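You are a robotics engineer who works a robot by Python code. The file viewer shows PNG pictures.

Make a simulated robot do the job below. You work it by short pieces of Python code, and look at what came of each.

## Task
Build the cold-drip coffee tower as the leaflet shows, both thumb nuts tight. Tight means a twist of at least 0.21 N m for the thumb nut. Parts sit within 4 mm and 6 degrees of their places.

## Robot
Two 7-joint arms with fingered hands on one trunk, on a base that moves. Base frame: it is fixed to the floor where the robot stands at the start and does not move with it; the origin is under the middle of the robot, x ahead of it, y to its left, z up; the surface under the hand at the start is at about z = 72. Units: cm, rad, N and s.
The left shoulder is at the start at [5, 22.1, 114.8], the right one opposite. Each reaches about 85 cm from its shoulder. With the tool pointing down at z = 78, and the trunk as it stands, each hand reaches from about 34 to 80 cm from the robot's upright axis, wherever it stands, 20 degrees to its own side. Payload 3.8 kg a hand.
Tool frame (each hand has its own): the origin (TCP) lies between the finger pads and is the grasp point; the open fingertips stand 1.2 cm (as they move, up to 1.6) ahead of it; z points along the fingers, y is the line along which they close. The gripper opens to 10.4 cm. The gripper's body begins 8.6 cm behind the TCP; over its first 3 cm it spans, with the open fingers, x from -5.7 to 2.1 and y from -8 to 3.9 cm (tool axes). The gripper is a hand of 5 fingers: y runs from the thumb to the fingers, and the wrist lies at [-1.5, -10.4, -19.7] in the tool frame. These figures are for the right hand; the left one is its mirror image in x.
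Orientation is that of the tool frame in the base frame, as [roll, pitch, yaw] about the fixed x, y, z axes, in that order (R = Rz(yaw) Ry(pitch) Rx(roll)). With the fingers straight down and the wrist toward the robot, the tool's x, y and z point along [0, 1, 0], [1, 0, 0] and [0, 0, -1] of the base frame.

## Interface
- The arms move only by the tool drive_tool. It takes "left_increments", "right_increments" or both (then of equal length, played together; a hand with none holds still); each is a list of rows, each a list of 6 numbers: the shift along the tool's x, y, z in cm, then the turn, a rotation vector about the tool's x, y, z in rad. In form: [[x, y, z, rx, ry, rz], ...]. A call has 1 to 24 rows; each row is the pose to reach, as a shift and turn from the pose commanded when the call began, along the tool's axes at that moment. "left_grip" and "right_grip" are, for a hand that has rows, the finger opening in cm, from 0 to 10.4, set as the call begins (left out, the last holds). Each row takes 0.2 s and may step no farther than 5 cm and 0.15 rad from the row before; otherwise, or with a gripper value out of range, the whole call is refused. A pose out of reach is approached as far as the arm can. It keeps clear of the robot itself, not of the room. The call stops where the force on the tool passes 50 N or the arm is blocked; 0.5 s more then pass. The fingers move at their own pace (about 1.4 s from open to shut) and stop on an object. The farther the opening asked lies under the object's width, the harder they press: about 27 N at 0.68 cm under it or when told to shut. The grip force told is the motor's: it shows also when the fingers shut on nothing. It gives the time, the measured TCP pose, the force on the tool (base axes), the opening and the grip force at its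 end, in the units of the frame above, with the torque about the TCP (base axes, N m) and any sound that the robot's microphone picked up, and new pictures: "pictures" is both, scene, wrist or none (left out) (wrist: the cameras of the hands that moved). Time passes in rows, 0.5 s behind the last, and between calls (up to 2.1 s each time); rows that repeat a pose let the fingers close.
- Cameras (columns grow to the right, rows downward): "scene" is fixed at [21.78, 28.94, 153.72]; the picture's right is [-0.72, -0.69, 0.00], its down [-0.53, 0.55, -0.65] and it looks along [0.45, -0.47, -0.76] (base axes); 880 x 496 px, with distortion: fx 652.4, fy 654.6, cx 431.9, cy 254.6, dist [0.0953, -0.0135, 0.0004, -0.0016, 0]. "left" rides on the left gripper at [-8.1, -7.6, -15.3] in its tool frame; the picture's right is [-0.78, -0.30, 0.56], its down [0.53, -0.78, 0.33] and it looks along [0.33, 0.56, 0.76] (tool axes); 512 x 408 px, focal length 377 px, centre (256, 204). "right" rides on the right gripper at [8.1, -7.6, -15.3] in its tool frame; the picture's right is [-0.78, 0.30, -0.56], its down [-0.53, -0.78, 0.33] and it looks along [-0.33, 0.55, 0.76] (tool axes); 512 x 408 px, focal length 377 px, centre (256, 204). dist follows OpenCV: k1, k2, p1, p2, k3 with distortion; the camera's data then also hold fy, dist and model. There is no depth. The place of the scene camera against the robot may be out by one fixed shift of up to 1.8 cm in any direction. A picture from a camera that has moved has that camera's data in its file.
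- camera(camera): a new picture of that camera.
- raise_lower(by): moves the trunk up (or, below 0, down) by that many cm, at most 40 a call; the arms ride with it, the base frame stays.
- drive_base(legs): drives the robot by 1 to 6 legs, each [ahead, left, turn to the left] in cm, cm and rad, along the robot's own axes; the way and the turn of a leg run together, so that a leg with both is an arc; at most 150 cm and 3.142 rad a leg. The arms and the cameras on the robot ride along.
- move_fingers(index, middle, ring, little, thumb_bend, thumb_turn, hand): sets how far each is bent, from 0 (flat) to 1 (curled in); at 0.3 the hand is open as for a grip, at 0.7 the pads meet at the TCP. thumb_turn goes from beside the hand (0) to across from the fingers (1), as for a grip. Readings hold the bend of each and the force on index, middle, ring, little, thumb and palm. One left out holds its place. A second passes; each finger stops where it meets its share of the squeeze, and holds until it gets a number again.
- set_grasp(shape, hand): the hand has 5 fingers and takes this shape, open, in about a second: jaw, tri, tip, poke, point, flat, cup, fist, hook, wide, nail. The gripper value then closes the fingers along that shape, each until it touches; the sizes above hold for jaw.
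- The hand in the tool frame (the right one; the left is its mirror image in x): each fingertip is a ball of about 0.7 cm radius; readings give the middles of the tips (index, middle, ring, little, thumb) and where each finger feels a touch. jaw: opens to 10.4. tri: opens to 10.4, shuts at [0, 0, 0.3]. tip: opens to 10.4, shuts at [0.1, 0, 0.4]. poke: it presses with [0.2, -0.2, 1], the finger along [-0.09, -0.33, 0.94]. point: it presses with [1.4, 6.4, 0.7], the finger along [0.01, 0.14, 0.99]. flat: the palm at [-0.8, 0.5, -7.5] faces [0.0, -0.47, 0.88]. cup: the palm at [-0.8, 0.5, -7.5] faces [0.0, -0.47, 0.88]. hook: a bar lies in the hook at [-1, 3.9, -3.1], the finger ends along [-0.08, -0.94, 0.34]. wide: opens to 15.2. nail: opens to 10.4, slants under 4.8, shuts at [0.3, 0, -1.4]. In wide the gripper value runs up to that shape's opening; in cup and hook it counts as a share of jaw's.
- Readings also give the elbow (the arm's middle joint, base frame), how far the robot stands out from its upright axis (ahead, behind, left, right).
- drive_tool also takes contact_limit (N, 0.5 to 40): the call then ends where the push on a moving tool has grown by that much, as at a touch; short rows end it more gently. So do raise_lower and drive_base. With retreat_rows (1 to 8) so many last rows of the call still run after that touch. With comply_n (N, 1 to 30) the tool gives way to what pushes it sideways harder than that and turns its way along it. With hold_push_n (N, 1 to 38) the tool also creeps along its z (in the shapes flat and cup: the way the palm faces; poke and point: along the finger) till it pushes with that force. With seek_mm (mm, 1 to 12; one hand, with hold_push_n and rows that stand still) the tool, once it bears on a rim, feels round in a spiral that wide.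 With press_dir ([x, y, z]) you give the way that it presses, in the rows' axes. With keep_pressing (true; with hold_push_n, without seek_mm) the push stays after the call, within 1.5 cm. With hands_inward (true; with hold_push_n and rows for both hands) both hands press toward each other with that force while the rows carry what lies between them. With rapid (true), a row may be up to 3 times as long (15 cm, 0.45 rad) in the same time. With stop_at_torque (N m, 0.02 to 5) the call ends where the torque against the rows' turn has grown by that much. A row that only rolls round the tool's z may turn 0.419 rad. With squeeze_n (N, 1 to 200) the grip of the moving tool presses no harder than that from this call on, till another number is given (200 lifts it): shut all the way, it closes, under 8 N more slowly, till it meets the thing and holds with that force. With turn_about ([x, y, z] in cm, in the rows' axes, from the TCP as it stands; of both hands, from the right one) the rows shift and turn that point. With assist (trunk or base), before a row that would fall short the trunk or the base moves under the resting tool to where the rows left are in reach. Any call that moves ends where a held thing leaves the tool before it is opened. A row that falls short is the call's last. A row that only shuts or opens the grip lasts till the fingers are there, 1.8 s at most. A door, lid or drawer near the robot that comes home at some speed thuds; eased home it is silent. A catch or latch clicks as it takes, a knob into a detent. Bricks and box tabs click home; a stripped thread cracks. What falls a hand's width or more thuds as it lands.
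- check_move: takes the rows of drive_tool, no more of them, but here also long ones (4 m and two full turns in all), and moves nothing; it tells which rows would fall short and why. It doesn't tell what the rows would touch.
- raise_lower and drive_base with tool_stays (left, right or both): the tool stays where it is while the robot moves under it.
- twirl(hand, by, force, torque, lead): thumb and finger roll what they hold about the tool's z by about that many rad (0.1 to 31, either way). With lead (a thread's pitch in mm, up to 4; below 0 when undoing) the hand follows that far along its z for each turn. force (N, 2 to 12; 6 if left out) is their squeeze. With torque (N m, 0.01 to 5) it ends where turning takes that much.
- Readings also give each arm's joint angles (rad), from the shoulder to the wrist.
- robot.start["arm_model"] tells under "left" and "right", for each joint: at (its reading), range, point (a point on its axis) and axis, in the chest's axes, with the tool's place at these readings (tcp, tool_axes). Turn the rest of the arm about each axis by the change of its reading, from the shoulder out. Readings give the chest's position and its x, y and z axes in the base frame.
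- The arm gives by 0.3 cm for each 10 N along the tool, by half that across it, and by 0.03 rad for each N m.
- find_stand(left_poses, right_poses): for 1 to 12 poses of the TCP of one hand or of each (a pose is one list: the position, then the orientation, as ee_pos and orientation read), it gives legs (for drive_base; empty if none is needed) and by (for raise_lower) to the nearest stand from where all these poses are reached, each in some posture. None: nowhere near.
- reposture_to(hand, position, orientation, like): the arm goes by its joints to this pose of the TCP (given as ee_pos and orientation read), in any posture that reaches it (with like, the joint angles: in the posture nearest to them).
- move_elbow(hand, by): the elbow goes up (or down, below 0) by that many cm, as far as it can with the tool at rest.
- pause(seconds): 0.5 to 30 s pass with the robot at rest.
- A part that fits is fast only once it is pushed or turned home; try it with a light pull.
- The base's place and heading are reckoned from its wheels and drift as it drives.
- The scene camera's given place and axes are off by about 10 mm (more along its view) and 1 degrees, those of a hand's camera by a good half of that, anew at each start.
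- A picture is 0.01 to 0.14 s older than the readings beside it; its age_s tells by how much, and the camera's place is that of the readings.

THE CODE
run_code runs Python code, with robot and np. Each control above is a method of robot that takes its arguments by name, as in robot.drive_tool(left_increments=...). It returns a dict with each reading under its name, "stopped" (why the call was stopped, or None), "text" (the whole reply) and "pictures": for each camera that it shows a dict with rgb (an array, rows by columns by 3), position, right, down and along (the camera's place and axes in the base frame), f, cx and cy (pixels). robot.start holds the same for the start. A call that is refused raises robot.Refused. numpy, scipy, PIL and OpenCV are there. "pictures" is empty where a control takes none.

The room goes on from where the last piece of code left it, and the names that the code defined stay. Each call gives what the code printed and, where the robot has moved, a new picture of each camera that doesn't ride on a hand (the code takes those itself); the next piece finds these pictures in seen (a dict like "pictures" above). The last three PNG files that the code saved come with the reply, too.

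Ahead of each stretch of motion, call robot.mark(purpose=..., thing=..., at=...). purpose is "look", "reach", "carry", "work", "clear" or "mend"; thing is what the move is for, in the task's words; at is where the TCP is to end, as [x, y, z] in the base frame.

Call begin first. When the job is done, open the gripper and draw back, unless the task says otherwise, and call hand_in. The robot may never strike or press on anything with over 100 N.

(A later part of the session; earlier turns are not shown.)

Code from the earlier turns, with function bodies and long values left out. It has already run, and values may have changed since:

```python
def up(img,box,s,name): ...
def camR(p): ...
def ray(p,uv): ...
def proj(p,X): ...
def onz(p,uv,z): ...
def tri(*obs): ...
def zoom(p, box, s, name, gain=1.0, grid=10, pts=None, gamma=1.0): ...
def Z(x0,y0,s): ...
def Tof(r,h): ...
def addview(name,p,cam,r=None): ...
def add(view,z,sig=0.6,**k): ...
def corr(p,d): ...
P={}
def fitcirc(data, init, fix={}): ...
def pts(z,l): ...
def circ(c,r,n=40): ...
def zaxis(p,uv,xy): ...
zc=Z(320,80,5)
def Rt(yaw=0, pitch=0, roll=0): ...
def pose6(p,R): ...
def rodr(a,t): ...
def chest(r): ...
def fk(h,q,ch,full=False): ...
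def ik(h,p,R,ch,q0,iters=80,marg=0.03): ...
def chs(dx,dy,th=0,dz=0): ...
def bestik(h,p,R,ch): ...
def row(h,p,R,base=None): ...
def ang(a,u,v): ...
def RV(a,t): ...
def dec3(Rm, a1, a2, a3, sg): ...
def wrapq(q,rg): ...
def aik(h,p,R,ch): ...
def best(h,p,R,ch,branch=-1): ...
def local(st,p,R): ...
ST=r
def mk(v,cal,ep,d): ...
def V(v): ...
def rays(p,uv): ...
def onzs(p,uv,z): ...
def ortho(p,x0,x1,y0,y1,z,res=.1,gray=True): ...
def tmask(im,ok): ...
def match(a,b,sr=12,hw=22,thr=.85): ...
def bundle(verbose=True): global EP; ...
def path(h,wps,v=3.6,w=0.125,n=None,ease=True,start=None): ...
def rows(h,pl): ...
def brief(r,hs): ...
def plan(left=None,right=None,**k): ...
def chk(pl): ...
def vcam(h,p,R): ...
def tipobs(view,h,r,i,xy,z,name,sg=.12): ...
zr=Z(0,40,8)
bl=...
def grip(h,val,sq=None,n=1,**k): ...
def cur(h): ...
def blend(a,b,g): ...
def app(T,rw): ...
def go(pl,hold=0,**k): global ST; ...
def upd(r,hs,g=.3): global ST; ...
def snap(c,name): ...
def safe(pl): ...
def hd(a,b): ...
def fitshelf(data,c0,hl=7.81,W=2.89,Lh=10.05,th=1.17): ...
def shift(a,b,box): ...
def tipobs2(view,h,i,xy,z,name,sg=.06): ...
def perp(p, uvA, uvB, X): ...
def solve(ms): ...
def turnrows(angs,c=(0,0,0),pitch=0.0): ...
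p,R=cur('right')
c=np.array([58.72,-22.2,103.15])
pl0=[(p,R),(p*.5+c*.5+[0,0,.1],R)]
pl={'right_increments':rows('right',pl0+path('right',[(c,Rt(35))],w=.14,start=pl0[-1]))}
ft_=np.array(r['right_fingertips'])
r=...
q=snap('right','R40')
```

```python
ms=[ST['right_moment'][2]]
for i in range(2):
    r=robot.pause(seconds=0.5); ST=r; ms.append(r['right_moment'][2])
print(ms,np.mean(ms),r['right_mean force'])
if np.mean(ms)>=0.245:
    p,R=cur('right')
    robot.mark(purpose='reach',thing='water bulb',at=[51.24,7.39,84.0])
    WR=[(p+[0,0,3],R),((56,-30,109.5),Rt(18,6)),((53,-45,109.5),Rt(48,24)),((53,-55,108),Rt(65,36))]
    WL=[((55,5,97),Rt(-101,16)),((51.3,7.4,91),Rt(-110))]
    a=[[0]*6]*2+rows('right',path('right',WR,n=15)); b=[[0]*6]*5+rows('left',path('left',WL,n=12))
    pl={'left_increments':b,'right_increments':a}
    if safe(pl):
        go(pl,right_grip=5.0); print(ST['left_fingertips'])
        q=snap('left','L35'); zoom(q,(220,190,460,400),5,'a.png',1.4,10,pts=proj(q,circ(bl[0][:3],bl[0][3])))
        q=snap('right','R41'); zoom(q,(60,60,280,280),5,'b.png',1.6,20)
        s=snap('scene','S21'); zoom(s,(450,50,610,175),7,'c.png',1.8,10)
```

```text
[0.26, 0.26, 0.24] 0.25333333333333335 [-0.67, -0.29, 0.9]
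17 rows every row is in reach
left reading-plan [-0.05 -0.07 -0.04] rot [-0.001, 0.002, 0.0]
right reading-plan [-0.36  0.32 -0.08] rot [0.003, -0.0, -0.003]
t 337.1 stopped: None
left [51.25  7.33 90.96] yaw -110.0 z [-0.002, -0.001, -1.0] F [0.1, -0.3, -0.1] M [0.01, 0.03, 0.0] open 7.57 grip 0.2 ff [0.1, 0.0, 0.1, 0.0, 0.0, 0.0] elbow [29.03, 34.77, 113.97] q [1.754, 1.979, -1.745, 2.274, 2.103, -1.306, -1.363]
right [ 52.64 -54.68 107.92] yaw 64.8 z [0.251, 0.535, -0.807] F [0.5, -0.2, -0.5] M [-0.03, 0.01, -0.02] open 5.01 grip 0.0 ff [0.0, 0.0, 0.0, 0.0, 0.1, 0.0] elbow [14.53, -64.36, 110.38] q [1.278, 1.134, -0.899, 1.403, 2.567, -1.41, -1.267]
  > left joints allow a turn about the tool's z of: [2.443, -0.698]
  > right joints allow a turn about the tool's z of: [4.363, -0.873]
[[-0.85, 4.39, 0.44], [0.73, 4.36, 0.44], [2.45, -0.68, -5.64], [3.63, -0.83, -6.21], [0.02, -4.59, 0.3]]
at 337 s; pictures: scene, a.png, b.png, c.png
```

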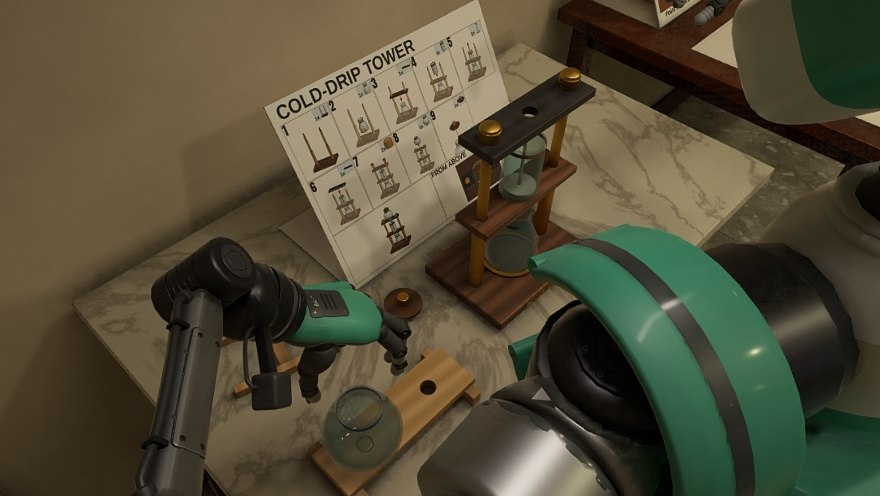

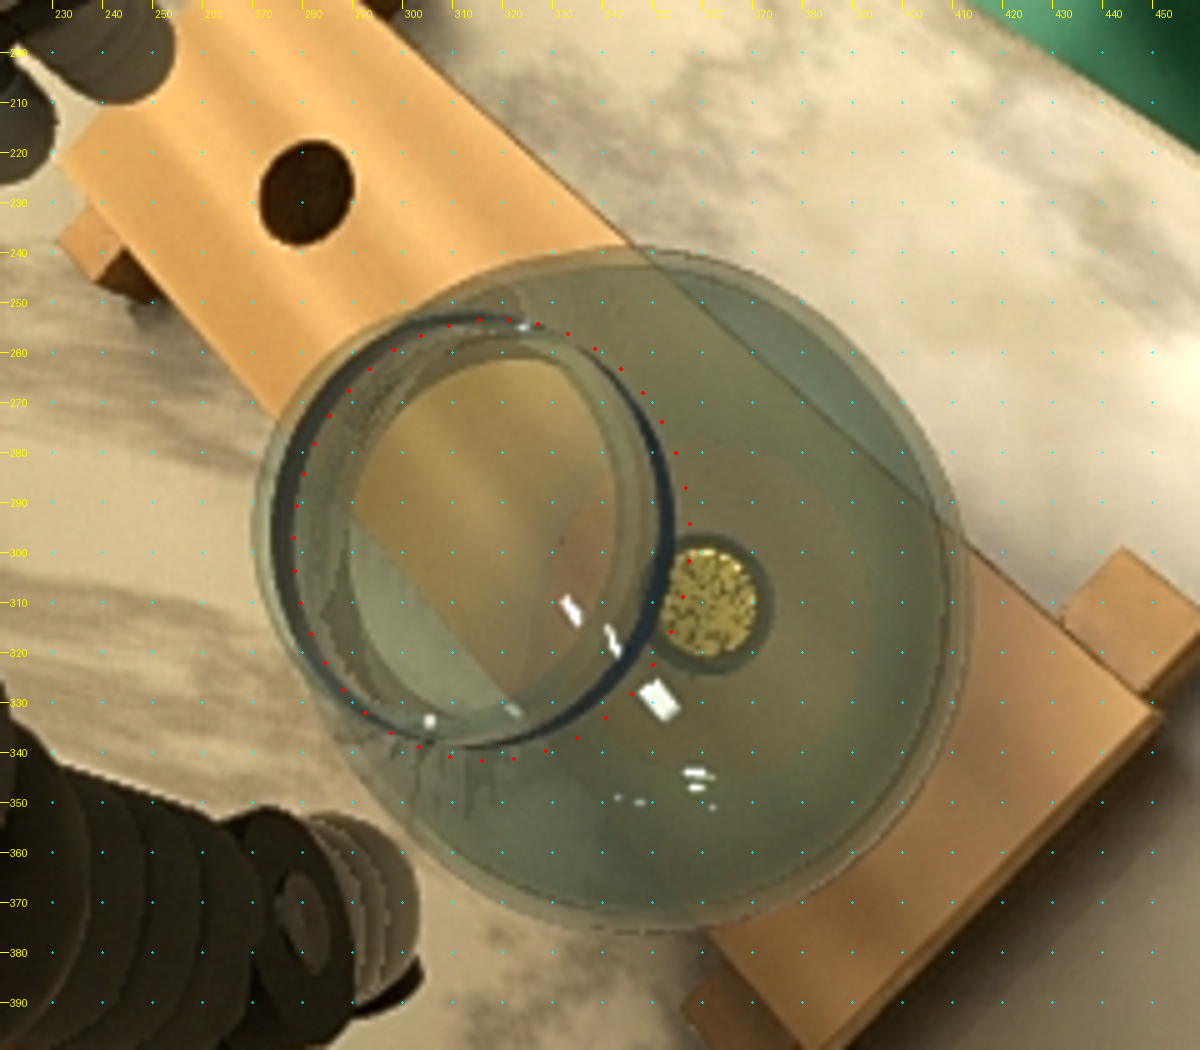

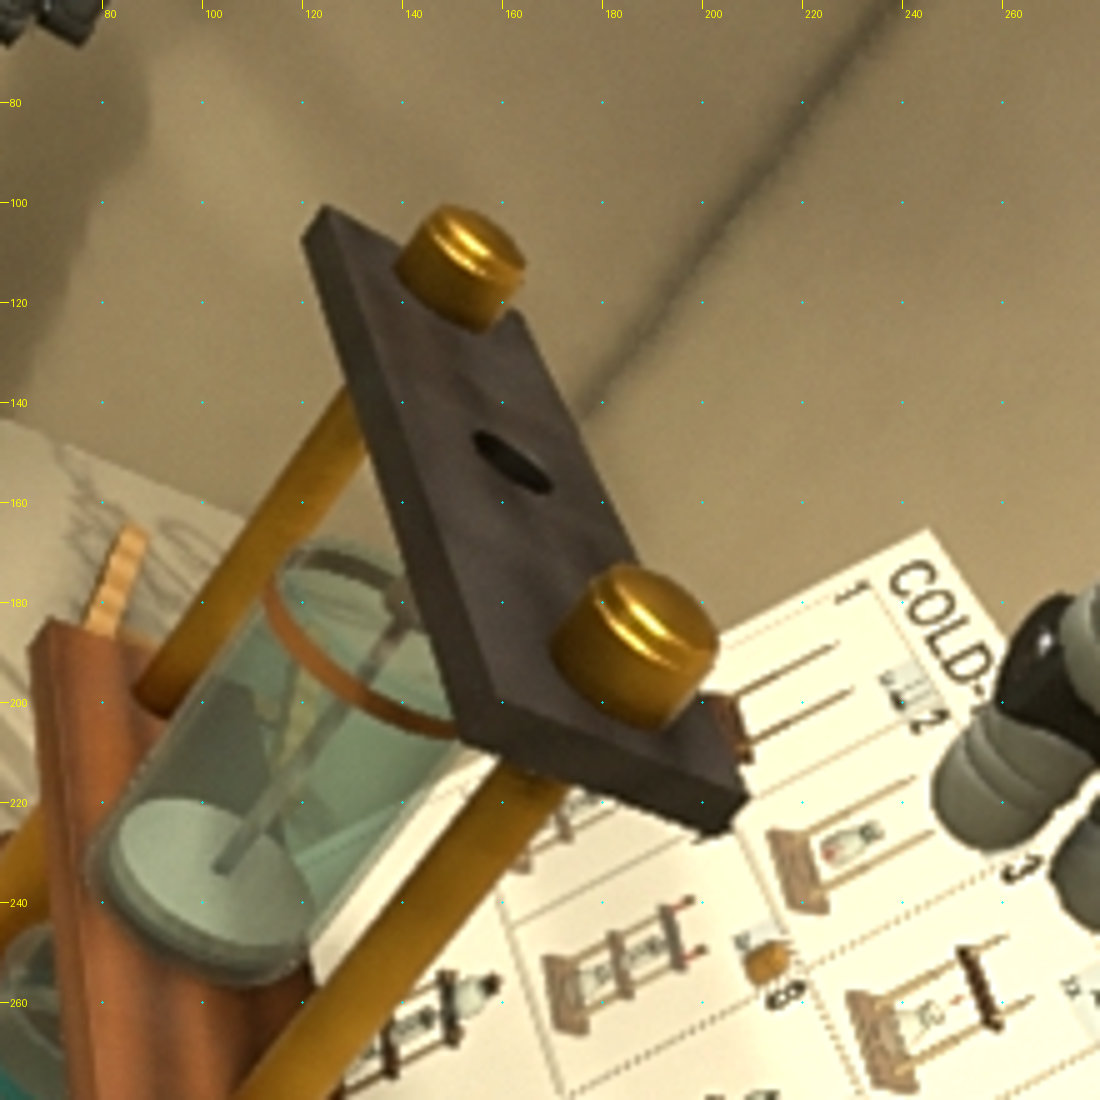

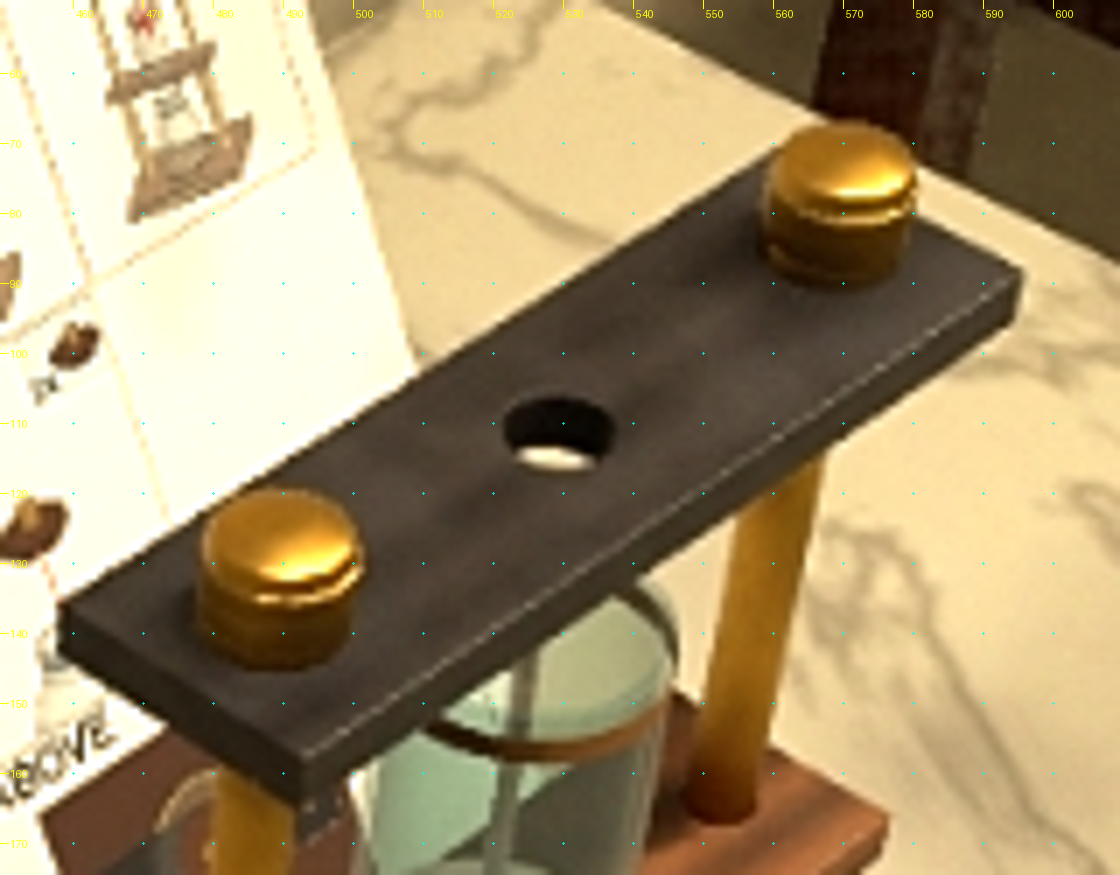

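```python
z35=Z(220,190,5);q=V('L35')
bp=pts(z35,[(282,530),(305,430),(380,345),(470,316),(560,340),(635,415),(667,520),(650,620),(590,705),(490,746),(390,727),(320,660)])
b2=fitcirc([(V('L0'),pts(zc,[(168,620),(200,540),(280,482),(350,475),(430,505),(477,600),(450,685),(380,745),(300,762),(210,725)])),(V('R2'),pts(zr,[(112,200),(160,255),(240,308),(330,335),(372,305),(320,255),(230,200),(150,172)])),(q,bp)],[51,7,84,3]);print('bulb band',b2)
b3=fitcirc([(q,bp)],b2[0],{2:b2[0][2]});print(b3,'valve',onz(q,z35(708,602),75.3),'rim',fitcirc([(q,pts(z35,[(251,530),(275,420),(275,640)]))],b3[0],{0:b3[0][0],1:b3[0][1],3:b3[0][3]}))
print('dark hole',tri((V('R41'),Z(60,60,5)(512,462)),(V('S21'),Z(450,50,7)(559,434))))
g=np.r_[b3[0][:2],b3[0][2]+0.05]+Rt(-110)@np.array([0,.08,0]);Rg=Rt(-110);print(g)
pl={'left_increments':rows('left',[(g+[0,0,d],Rg) for d in (5.3,3,1.3,0.35,0)])}
r=go(pl)
q=snap('left','L36'); zoom(q,(170,180,430,408),4.5,'a.png',1.5,20,pts=proj(q,circ(np.r_[cur('left')[0][:2],b3[0][2]],b3[0][3])))
```

```text
bulb band (array([51.28,  7.25, 84.14,  2.68]), 0.096)
(array([51.31,  7.19, 84.14,  2.65]), 0.027) valve [51.25  7.24 75.3 ] rim (array([51.31,  7.19, 84.95,  2.65]), 0.01)
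dark hole (array([ 58.63, -30.04, 101.64]), [0.08, 0.08])
[51.29  7.11 84.19]
left reading-plan [ 0.03  0.16 -0.32] rot [-0.001, 0.005, 0.0]
t 338.5 stopped: None
left [51.32  7.27 83.87] yaw -110.0 z [-0.005, -0.001, -1.0] F [0.6, -0.6, -0.9] M [-0.02, 0.03, 0.02] open 7.57 grip 0.1 ff [0.1, 0.1, 0.0, 0.0, 0.0, 0.0] elbow [30.89, 34.58, 114.29] q [1.655, 1.904, -1.895, 2.21, 2.037, -1.112, -1.475]
  > left joints allow a turn about the tool's z of: [2.443, -0.873]
at 338 s; pictures: scene, a.png
```

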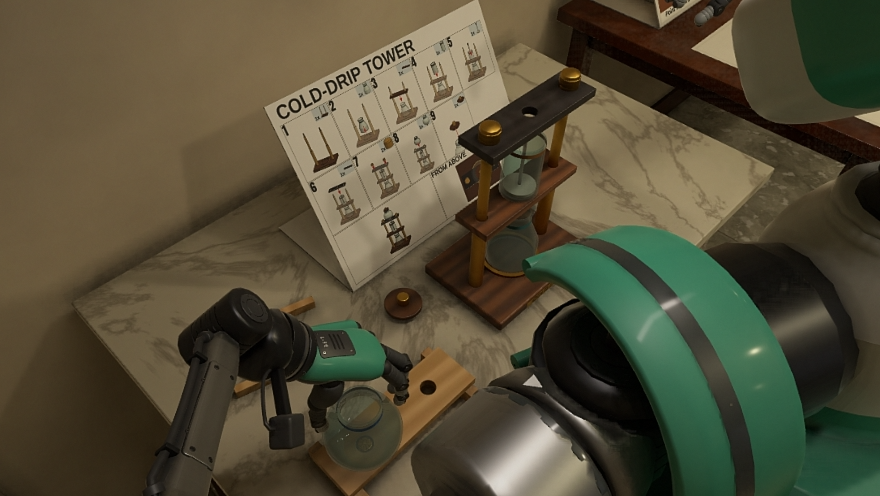

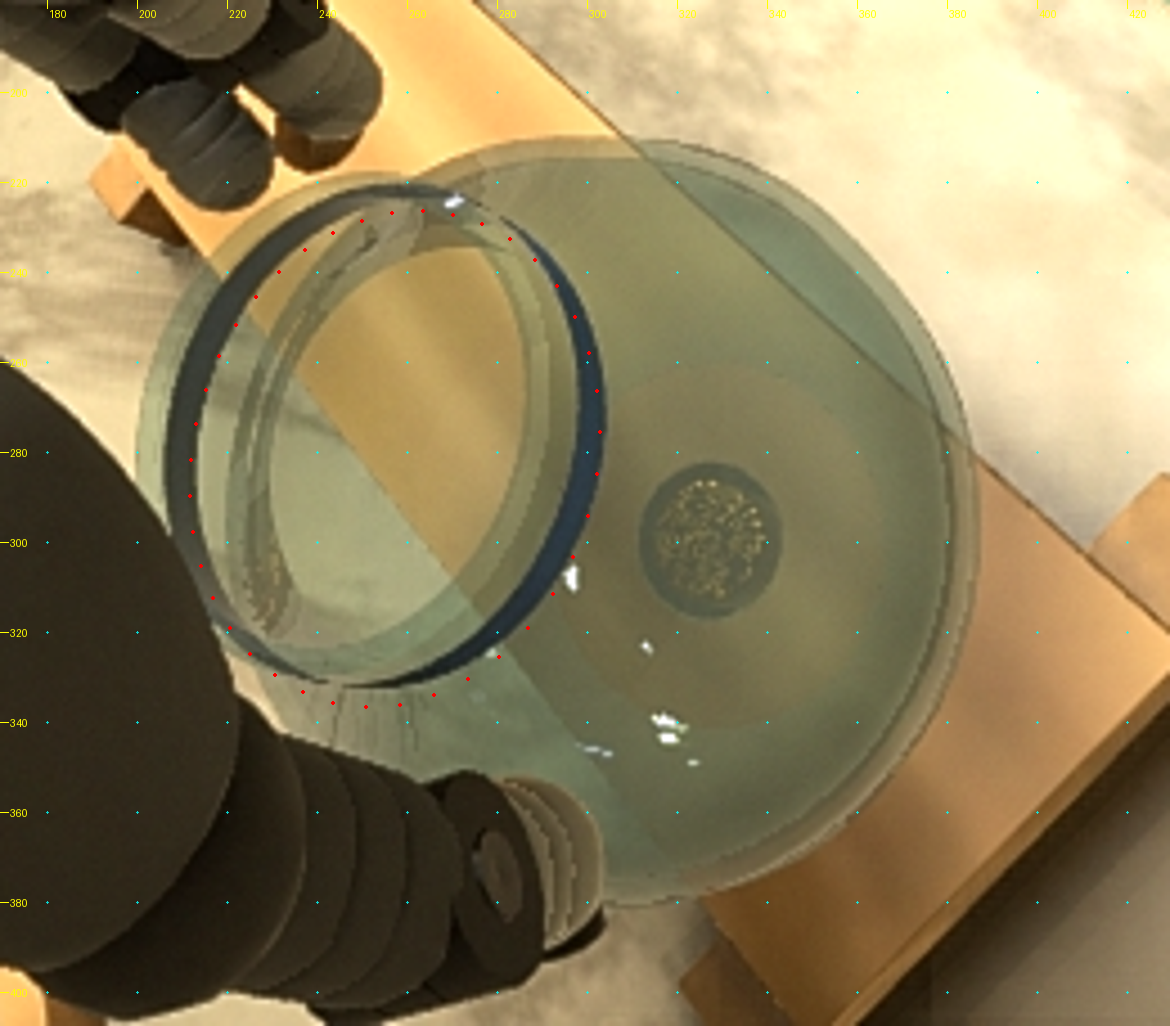

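```python
import inspect
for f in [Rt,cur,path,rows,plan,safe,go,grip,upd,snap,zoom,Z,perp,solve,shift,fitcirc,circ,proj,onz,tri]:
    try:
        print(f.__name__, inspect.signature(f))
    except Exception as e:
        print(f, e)
print(cur('left'))
print(P.keys())
snap('left','L37'); snap('scene','S22'); snap('right','R42')
from PIL import Image
for n in ['L37','S22','R42']:
    v=V(n)
    print(type(v), list(v.keys()) if hasattr(v,'keys') else '')
    Image.fromarray(v['rgb']).resize((v['rgb'].shape[1]*2,v['rgb'].shape[0]*2),Image.LANCZOS).save(f'/tmp/{n}.png')
```

```text
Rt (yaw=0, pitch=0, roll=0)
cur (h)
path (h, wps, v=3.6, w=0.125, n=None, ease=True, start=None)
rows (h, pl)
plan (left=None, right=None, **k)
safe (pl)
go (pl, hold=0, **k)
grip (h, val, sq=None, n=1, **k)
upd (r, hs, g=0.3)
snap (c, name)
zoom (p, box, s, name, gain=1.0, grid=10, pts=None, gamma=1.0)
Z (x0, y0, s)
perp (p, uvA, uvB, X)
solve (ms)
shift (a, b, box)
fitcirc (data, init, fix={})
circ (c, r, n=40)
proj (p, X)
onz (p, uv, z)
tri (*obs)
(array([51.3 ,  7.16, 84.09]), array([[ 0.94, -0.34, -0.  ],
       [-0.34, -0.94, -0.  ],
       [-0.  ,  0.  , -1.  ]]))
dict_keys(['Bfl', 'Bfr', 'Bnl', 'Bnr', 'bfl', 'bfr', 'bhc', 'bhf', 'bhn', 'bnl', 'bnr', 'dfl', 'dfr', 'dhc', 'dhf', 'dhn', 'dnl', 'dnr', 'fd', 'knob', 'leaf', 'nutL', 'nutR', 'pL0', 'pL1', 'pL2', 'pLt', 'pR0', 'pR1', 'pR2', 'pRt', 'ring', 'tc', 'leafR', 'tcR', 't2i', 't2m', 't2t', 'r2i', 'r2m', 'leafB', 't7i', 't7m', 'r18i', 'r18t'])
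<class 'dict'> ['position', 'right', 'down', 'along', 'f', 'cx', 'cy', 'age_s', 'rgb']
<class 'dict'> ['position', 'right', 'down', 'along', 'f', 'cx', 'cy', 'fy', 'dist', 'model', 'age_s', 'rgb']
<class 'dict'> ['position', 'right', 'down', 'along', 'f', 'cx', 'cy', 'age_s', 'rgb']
at 338 s; pictures: L37.png, S22.png, R42.png
```

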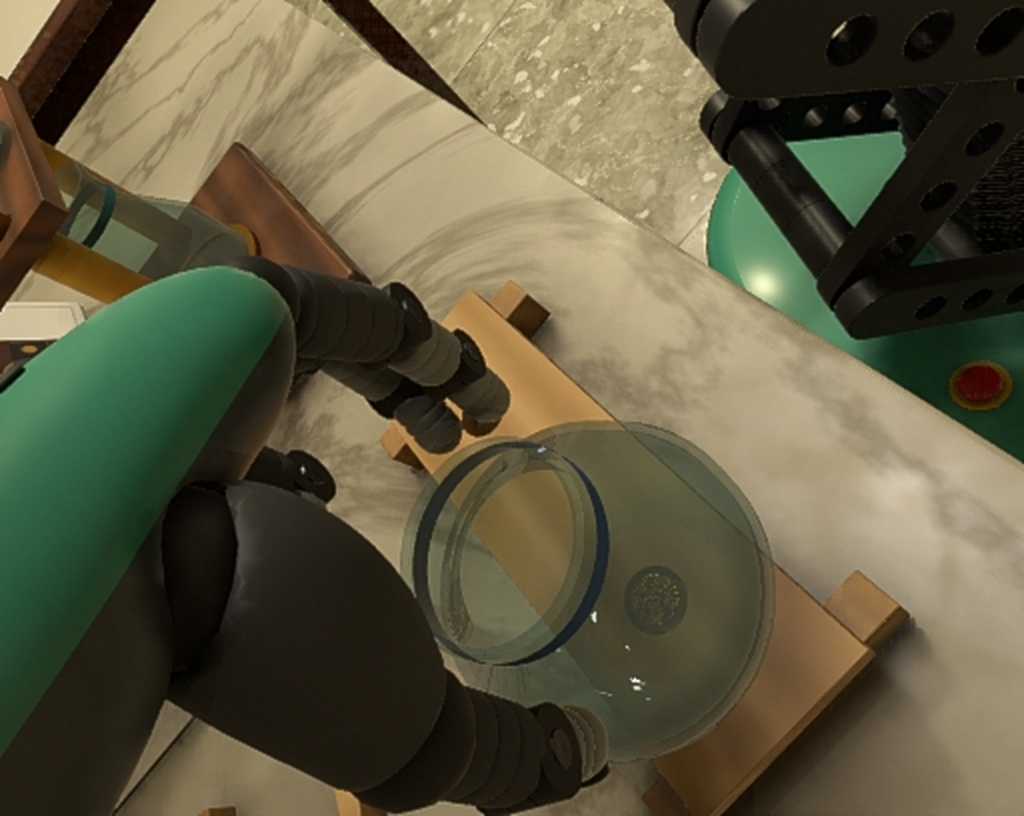

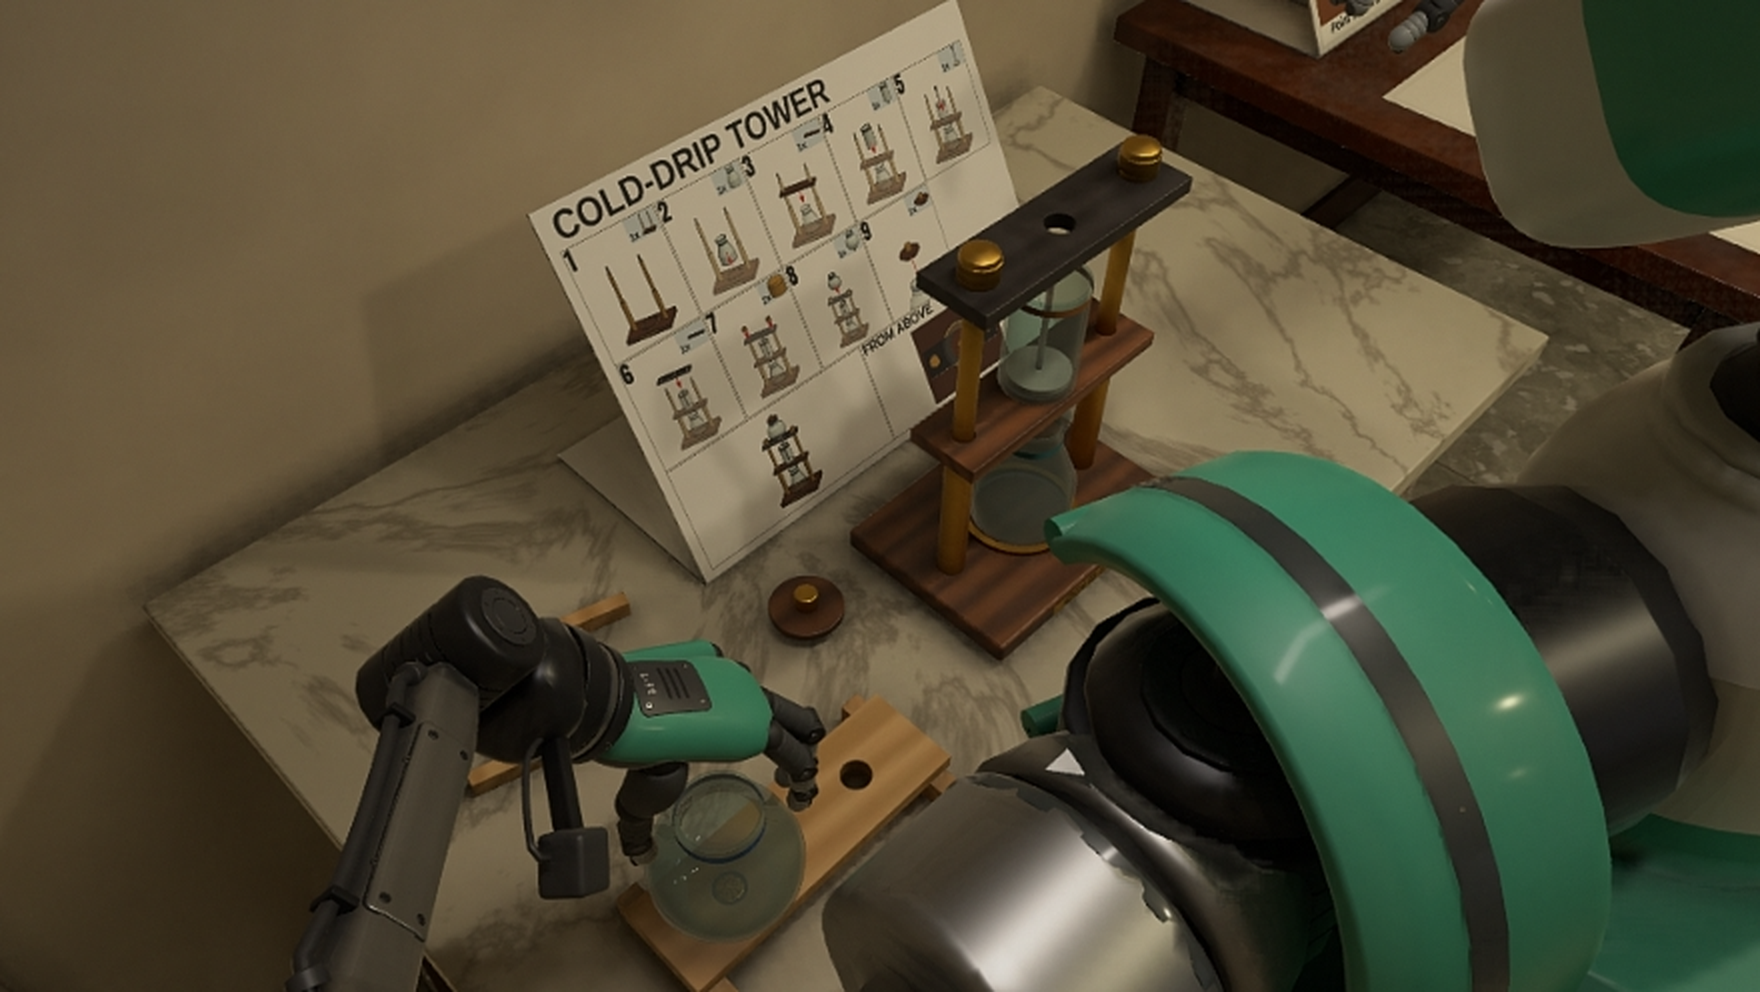

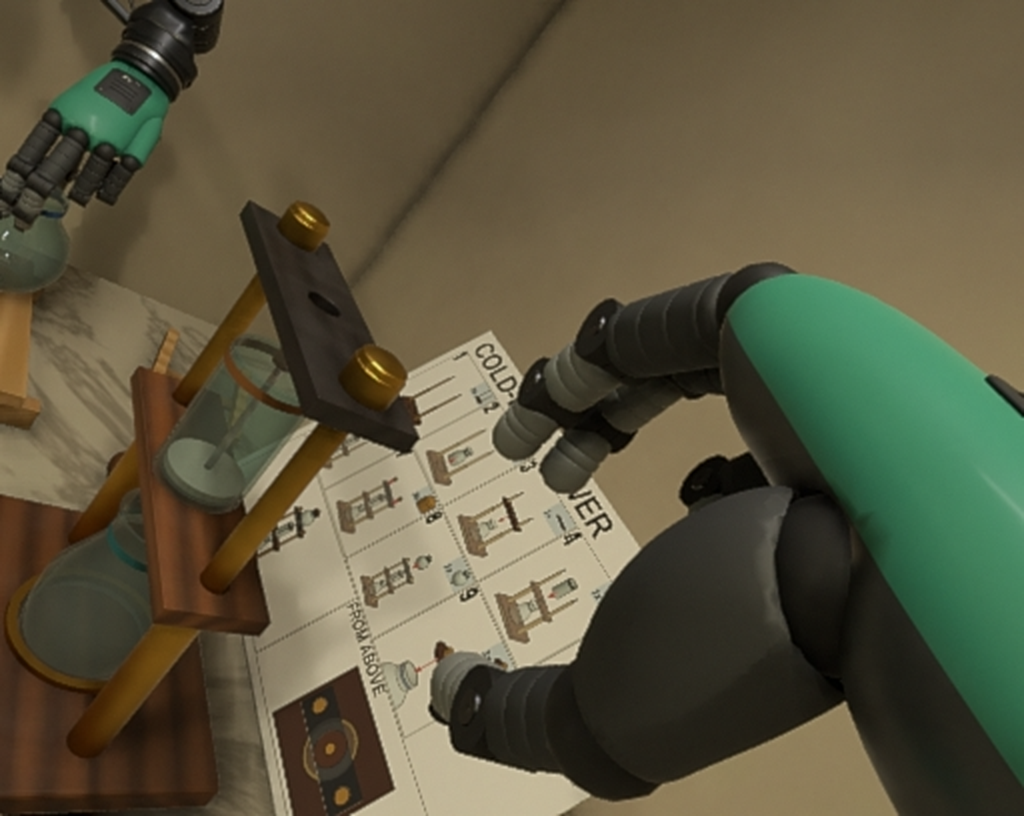

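```python
robot.mark(purpose='reach', thing='water bulb', at=[51.3,7.2,84.0])
r=grip('left',0,12)
print(r['text'] if isinstance(r,dict) else r)
snap('left','L38'); snap('scene','S23'); snap('right','R43')
zoom(V('L38'),(150,140,410,408),4,'/tmp/a.png')
zoom(V('S23'),(280,350,440,496),6,'/tmp/b.png')
```

```text
left reading-plan [ 0.03  0.13 -0.18] rot [-0.0, 0.001, 0.0]
t 340.2 stopped: None
left [51.33  7.29 83.91] yaw -110.0 z [-0.002, -0.001, -1.0] F [0.0, 0.8, -0.1] M [0.0, -0.02, 0.0] open 4.5 grip 12.1 ff [3.6, 3.1, 0.1, 0.0, 7.2, 0.0] elbow [30.78, 34.34, 114.49] q [1.656, 1.906, -1.894, 2.211, 2.035, -1.112, -1.475]
  > left_mean force: [-0.03, 0.03, 0.03]
  > left_touch: [[-0.76, 2.42, 0.39], [0.69, 2.32, 0.38], -, -, [0.03, -2.73, 0.29]]
  > right_mean force: [-0.22, -0.19, -0.06]
  > left joints allow a turn about the tool's z of: [2.443, -0.873]
[[-0.9, 2.94, 0.42], [1.0, 2.78, 0.4], [2.5, -0.74, -5.74], [3.65, -0.82, -6.3], [-0.02, -3.28, 0.29]]
time: 340.2
left_ee_pos: [51.33, 7.29, 83.91]
left_orientation: [3.14, 0.002, -0.349]
left_wrist_force: [0.0, 0.8, -0.1]
left_mean force: [-0.03, 0.03, 0.03]
left_moment: [0.0, -0.02, 0.0]
left_opening: 4.5
left_gripper_force: 12.1
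left_shape: tri
left_bend: [0.53, 0.54, 0.96, 0.97, 0.51, 1.0]
left_finger forces: [3.6, 3.1, 0.1, 0.0, 7.2, 0.0]
left_fingertips: [[-0.9, 2.94, 0.42], [1.0, 2.78, 0.4], [2.5, -0.74, -5.74], [3.65, -0.82, -6.3], [-0.02, -3.28, 0.29]]
left_touch: [[-0.76, 2.42, 0.39], [0.69, 2.32, 0.38], -, -, [0.03, -2.73, 0.29]]
left_joint angles: [1.656, 1.906, -1.894, 2.211, 2.035, -1.112, -1.475]
left_elbow: [30.78, 34.34, 114.49]
right_ee_pos: [52.66, -54.68, 107.9]
right_orientation: [2.51, -0.003, 2.704]
right_wrist_force: [0.4, 0.5, 0.6]
right_mean force: [-0.22, -0.19, -0.06]
right_moment: [0.05, -0.01, -0.02]
right_opening: 5.01
right_gripper_force: 0.2
right_shape: tri
right_bend: [0.51, 0.51, 0.95, 0.96, 0.51, 1.0]
right_finger forces: [0.0, 0.0, 0.1, 0.0, 0.0, 0.0]
right_fingertips: [[0.9, 3.23, 0.39], [-0.87, 3.21, 0.38], [-2.6, -0.63, -5.52], [-3.59, -0.77, -6.2], [0.05, -3.34, 0.34]]
right_joint angles: [1.278, 1.134, -0.899, 1.403, 2.566, -1.41, -1.267]
right_elbow: [14.53, -64.36, 110.38]
left joints allow a turn about the tool's z of: [2.443, -0.873]
trunk travel left (down, up): [-23.0, 22.7]
robot x, y, heading: [14.34, -13.56, -0.37]
stands out: [56.8, 35.7, 57.0, 54.1]
chest position: [15.37, -13.75, 115.57]
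chest axes: [[0.9221, -0.3612, -0.1386], [0.3647, 0.9311, -0.0001], [0.1291, -0.0504, 0.9903]]
at 340 s; pictures: scene, a.png, b.png
```

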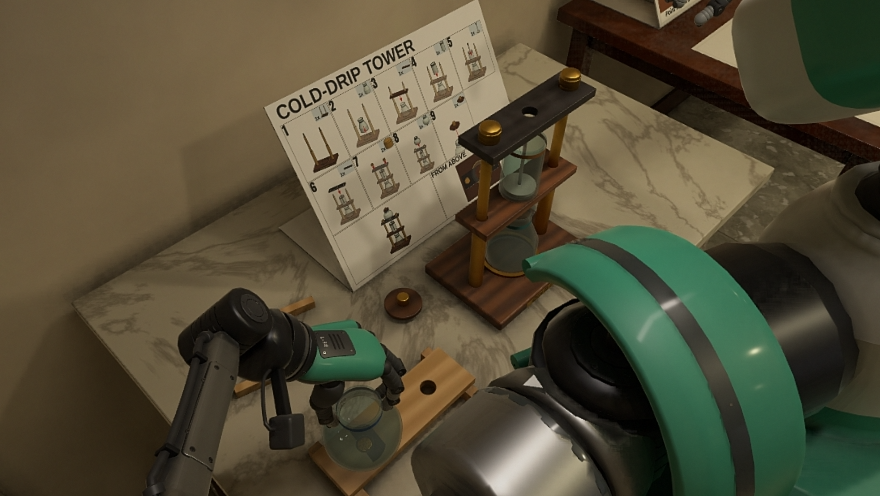

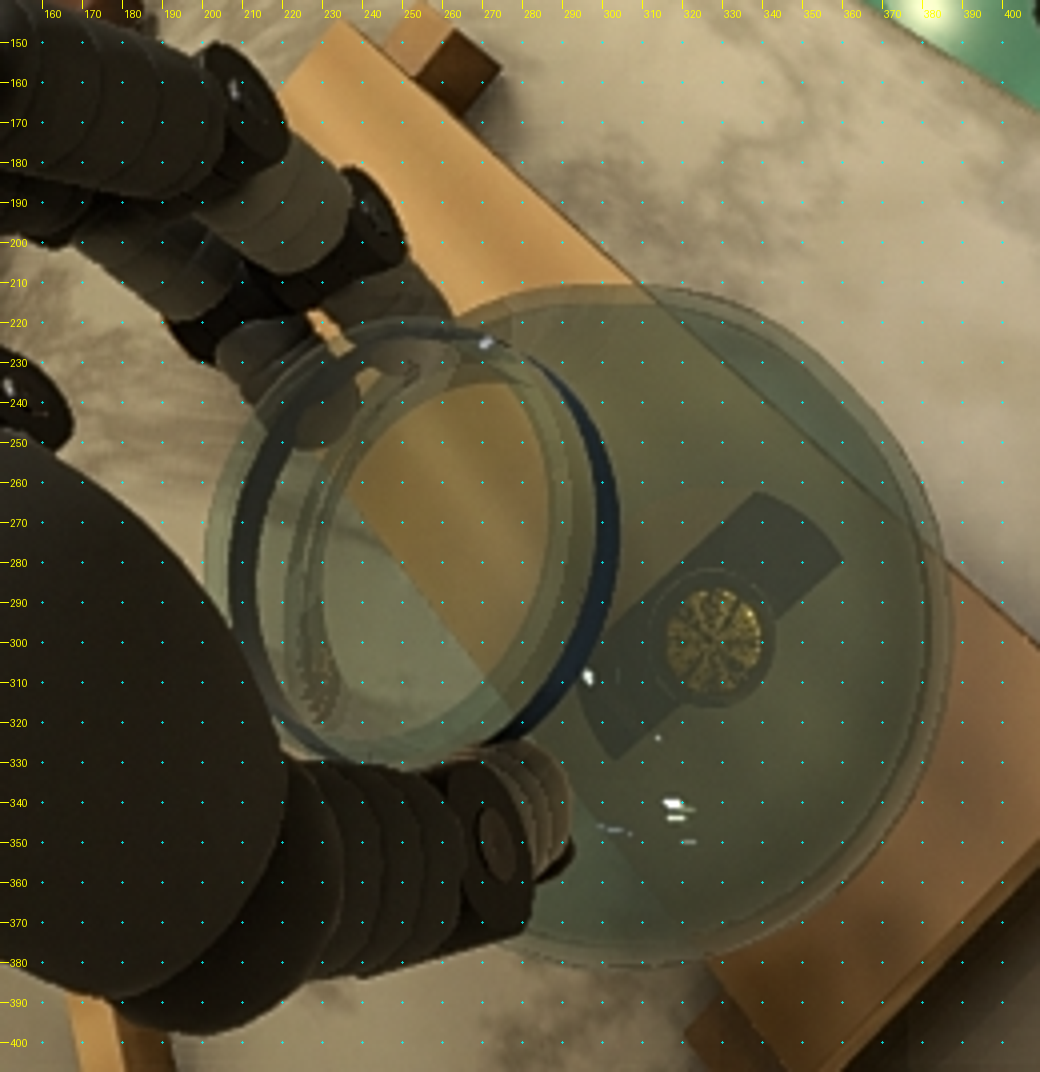

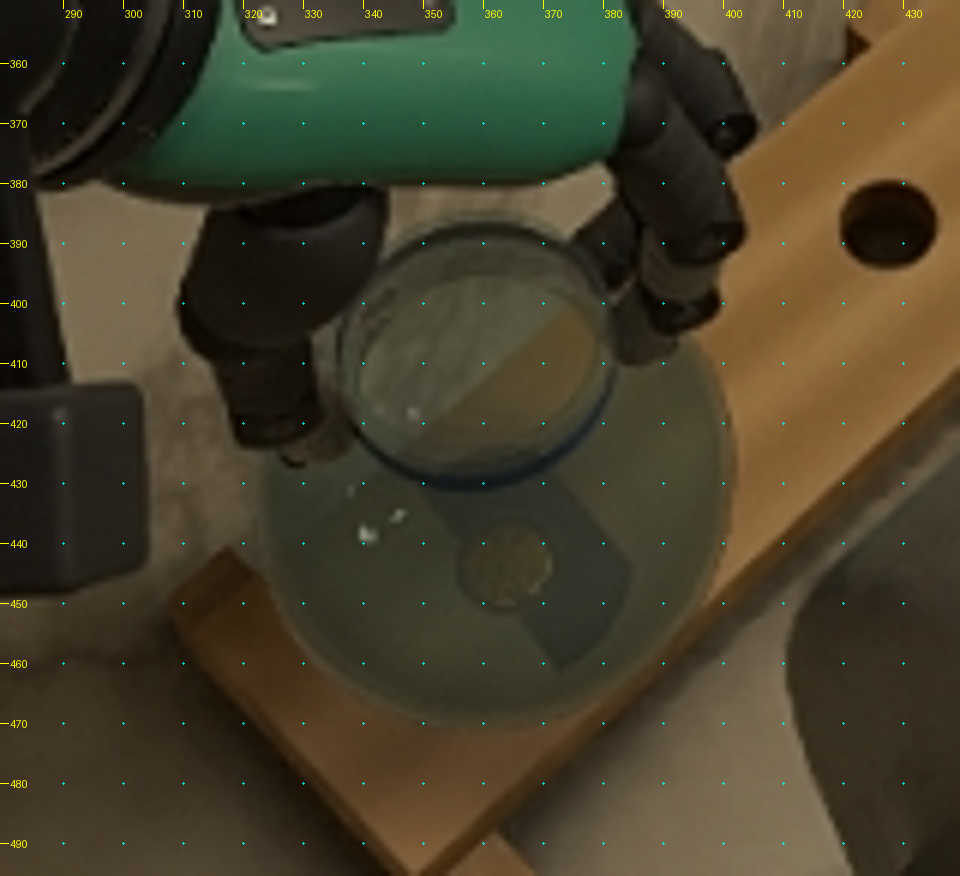

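```python
robot.mark(purpose='carry', thing='water bulb', at=[58.6,-30.04,110.4])
p,R=cur('left'); print(p)
pl=plan(left=[(p+[0,0,6.0],R)],v=1.0)
print(type(pl), {k:len(v) for k,v in pl.items()} if isinstance(pl,dict) else len(pl))
r=go(pl,hold=0)
snap('left','L39'); snap('scene','S24'); snap('right','R44')
zoom(V('L39'),(150,140,410,408),4,'/tmp/a.png')
zoom(V('S24'),(260,330,440,496),6,'/tmp/b.png')
zoom(V('R44'),(0,30,130,190),6,'/tmp/c.png')
```

```text
[51.31  7.2  84.04]
<class 'dict'> {'left_increments': 8}
left reading-plan [ 0.02 -0.21  0.2 ] rot [-0.001, 0.001, 0.0]
t 342.3 stopped: None
left [51.33  6.99 90.24] yaw -110.0 z [-0.003, -0.002, -1.0] F [-0.5, -0.6, -2.2] M [0.03, -0.01, -0.02] open 4.27 grip 11.8 ff [6.3, 5.9, 0.0, 0.0, 12.2, 0.1] elbow [29.44, 34.35, 114.03] q [1.751, 1.967, -1.777, 2.267, 2.089, -1.279, -1.372]
  > left_touch: [[-0.83, 2.33, 0.36], [0.57, 2.28, 0.4], -, -, [-0.02, -2.66, 0.33]]
  > left joints allow a turn about the tool's z of: [2.443, -0.698]
at 342 s; pictures: scene, a.png, b.png, c.png
```

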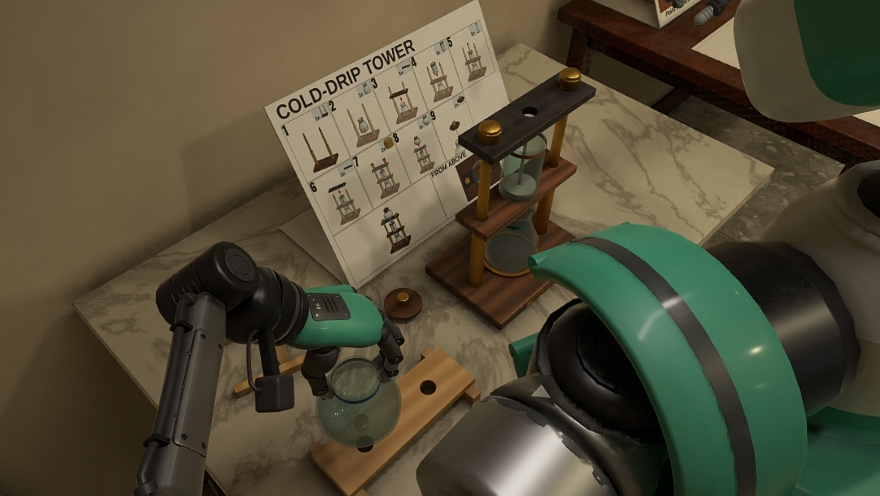

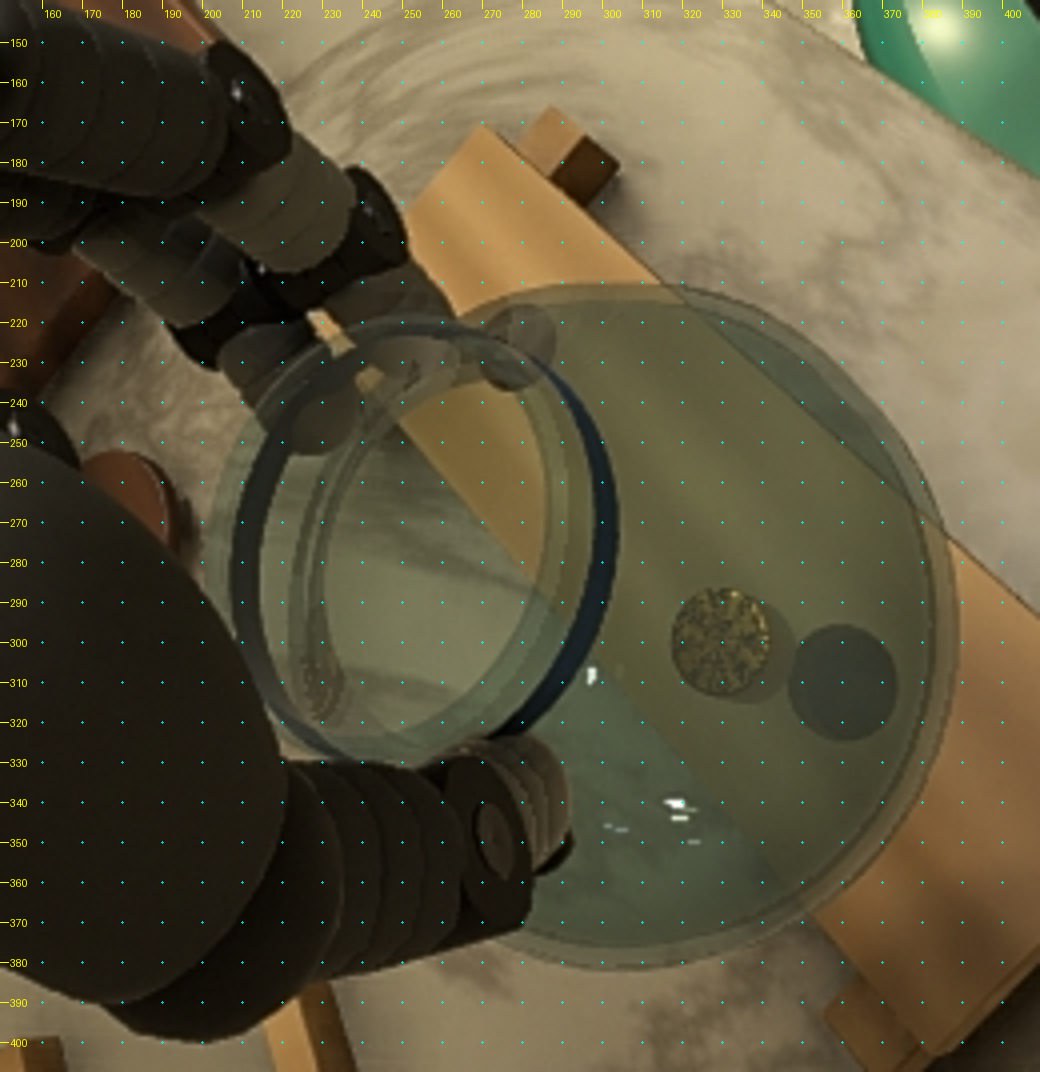

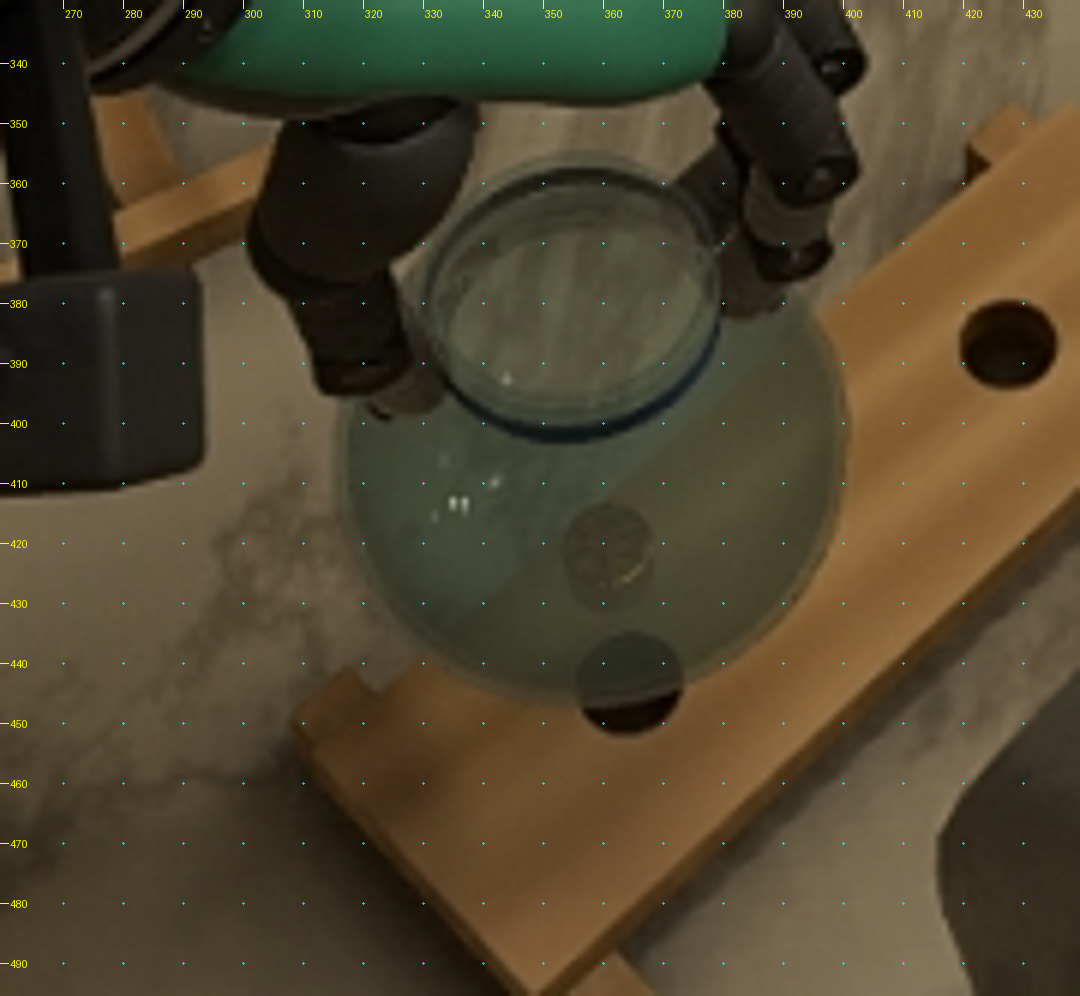

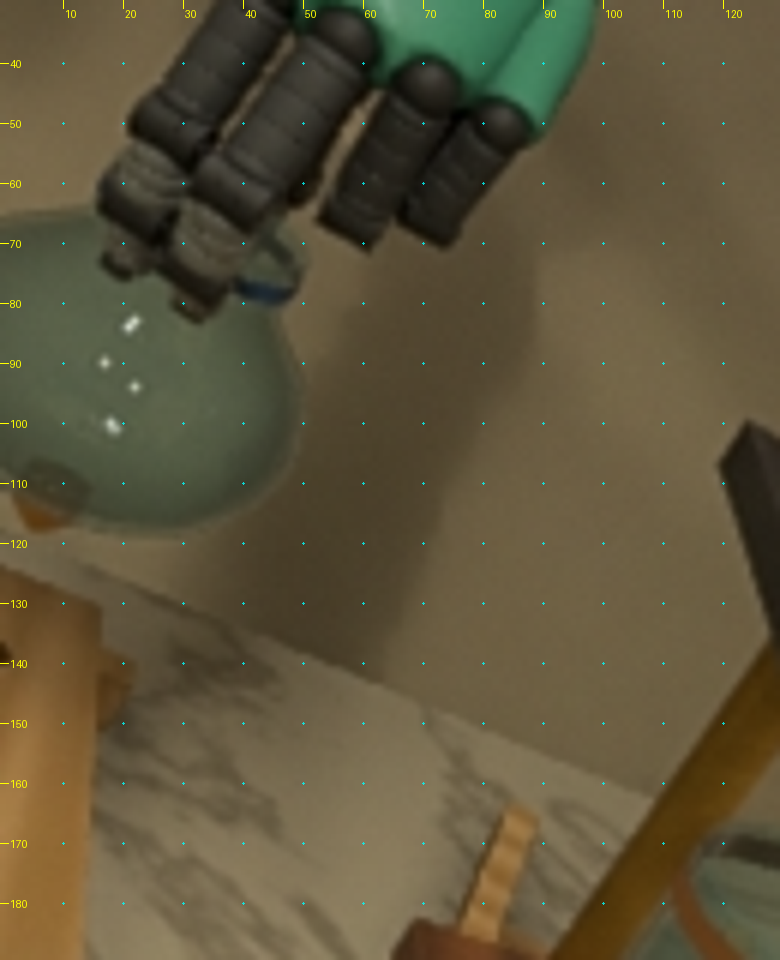

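```python
p,R=cur('left'); print(p)
st=tri((V('L39'),(329.7,299.8)),(V('S24'),(360.7,420.3)),(V('R44'),(8.5,111)))
print('stem top',st)
hole=tri((V('L39'),(360.2,310.2)),(V('S24'),(364.3,443.5)),(V('L38'),(327.5,298.8)))
print('rack hole',hole)
for z in [81.0,81.3,81.6]:
    print(z,onz(V('L39'),(329.7,299.8),z),onz(V('S24'),(360.7,420.3),z))
print('hole on z',onz(V('L39'),(360.2,310.2),75.2),onz(V('S24'),(364.3,443.5),75.2),onz(V('L38'),(327.5,298.8),75.2))
zoom(V('L39'),(300,270,385,335),12,'/tmp/a.png',gain=1.6)
print(onz(V('S24'),(529,111.5),101.62), onz(V('R44'),(162,152),101.62))
```

```text
[51.31  7.14 90.1 ]
stem top (array([51.17,  7.36, 81.04]), [0.15, 0.21, 0.13])
rack hole (array([50.99,  7.53, 75.97]), [0.29, 0.1, 0.2])
81.0 [51.16  7.51 81.  ] [51.36  7.18 81.  ]
81.3 [51.1   7.63 81.3 ] [51.23  7.27 81.3 ]
81.6 [51.04  7.75 81.6 ] [51.1   7.35 81.6 ]
hole on z [51.15  7.57 75.2 ] [51.24  7.23 75.2 ] [51.16  6.99 75.2 ]
[ 58.59 -29.97 101.62] [ 58.78 -29.88 101.62]
at 342 s; pictures: a.png
```

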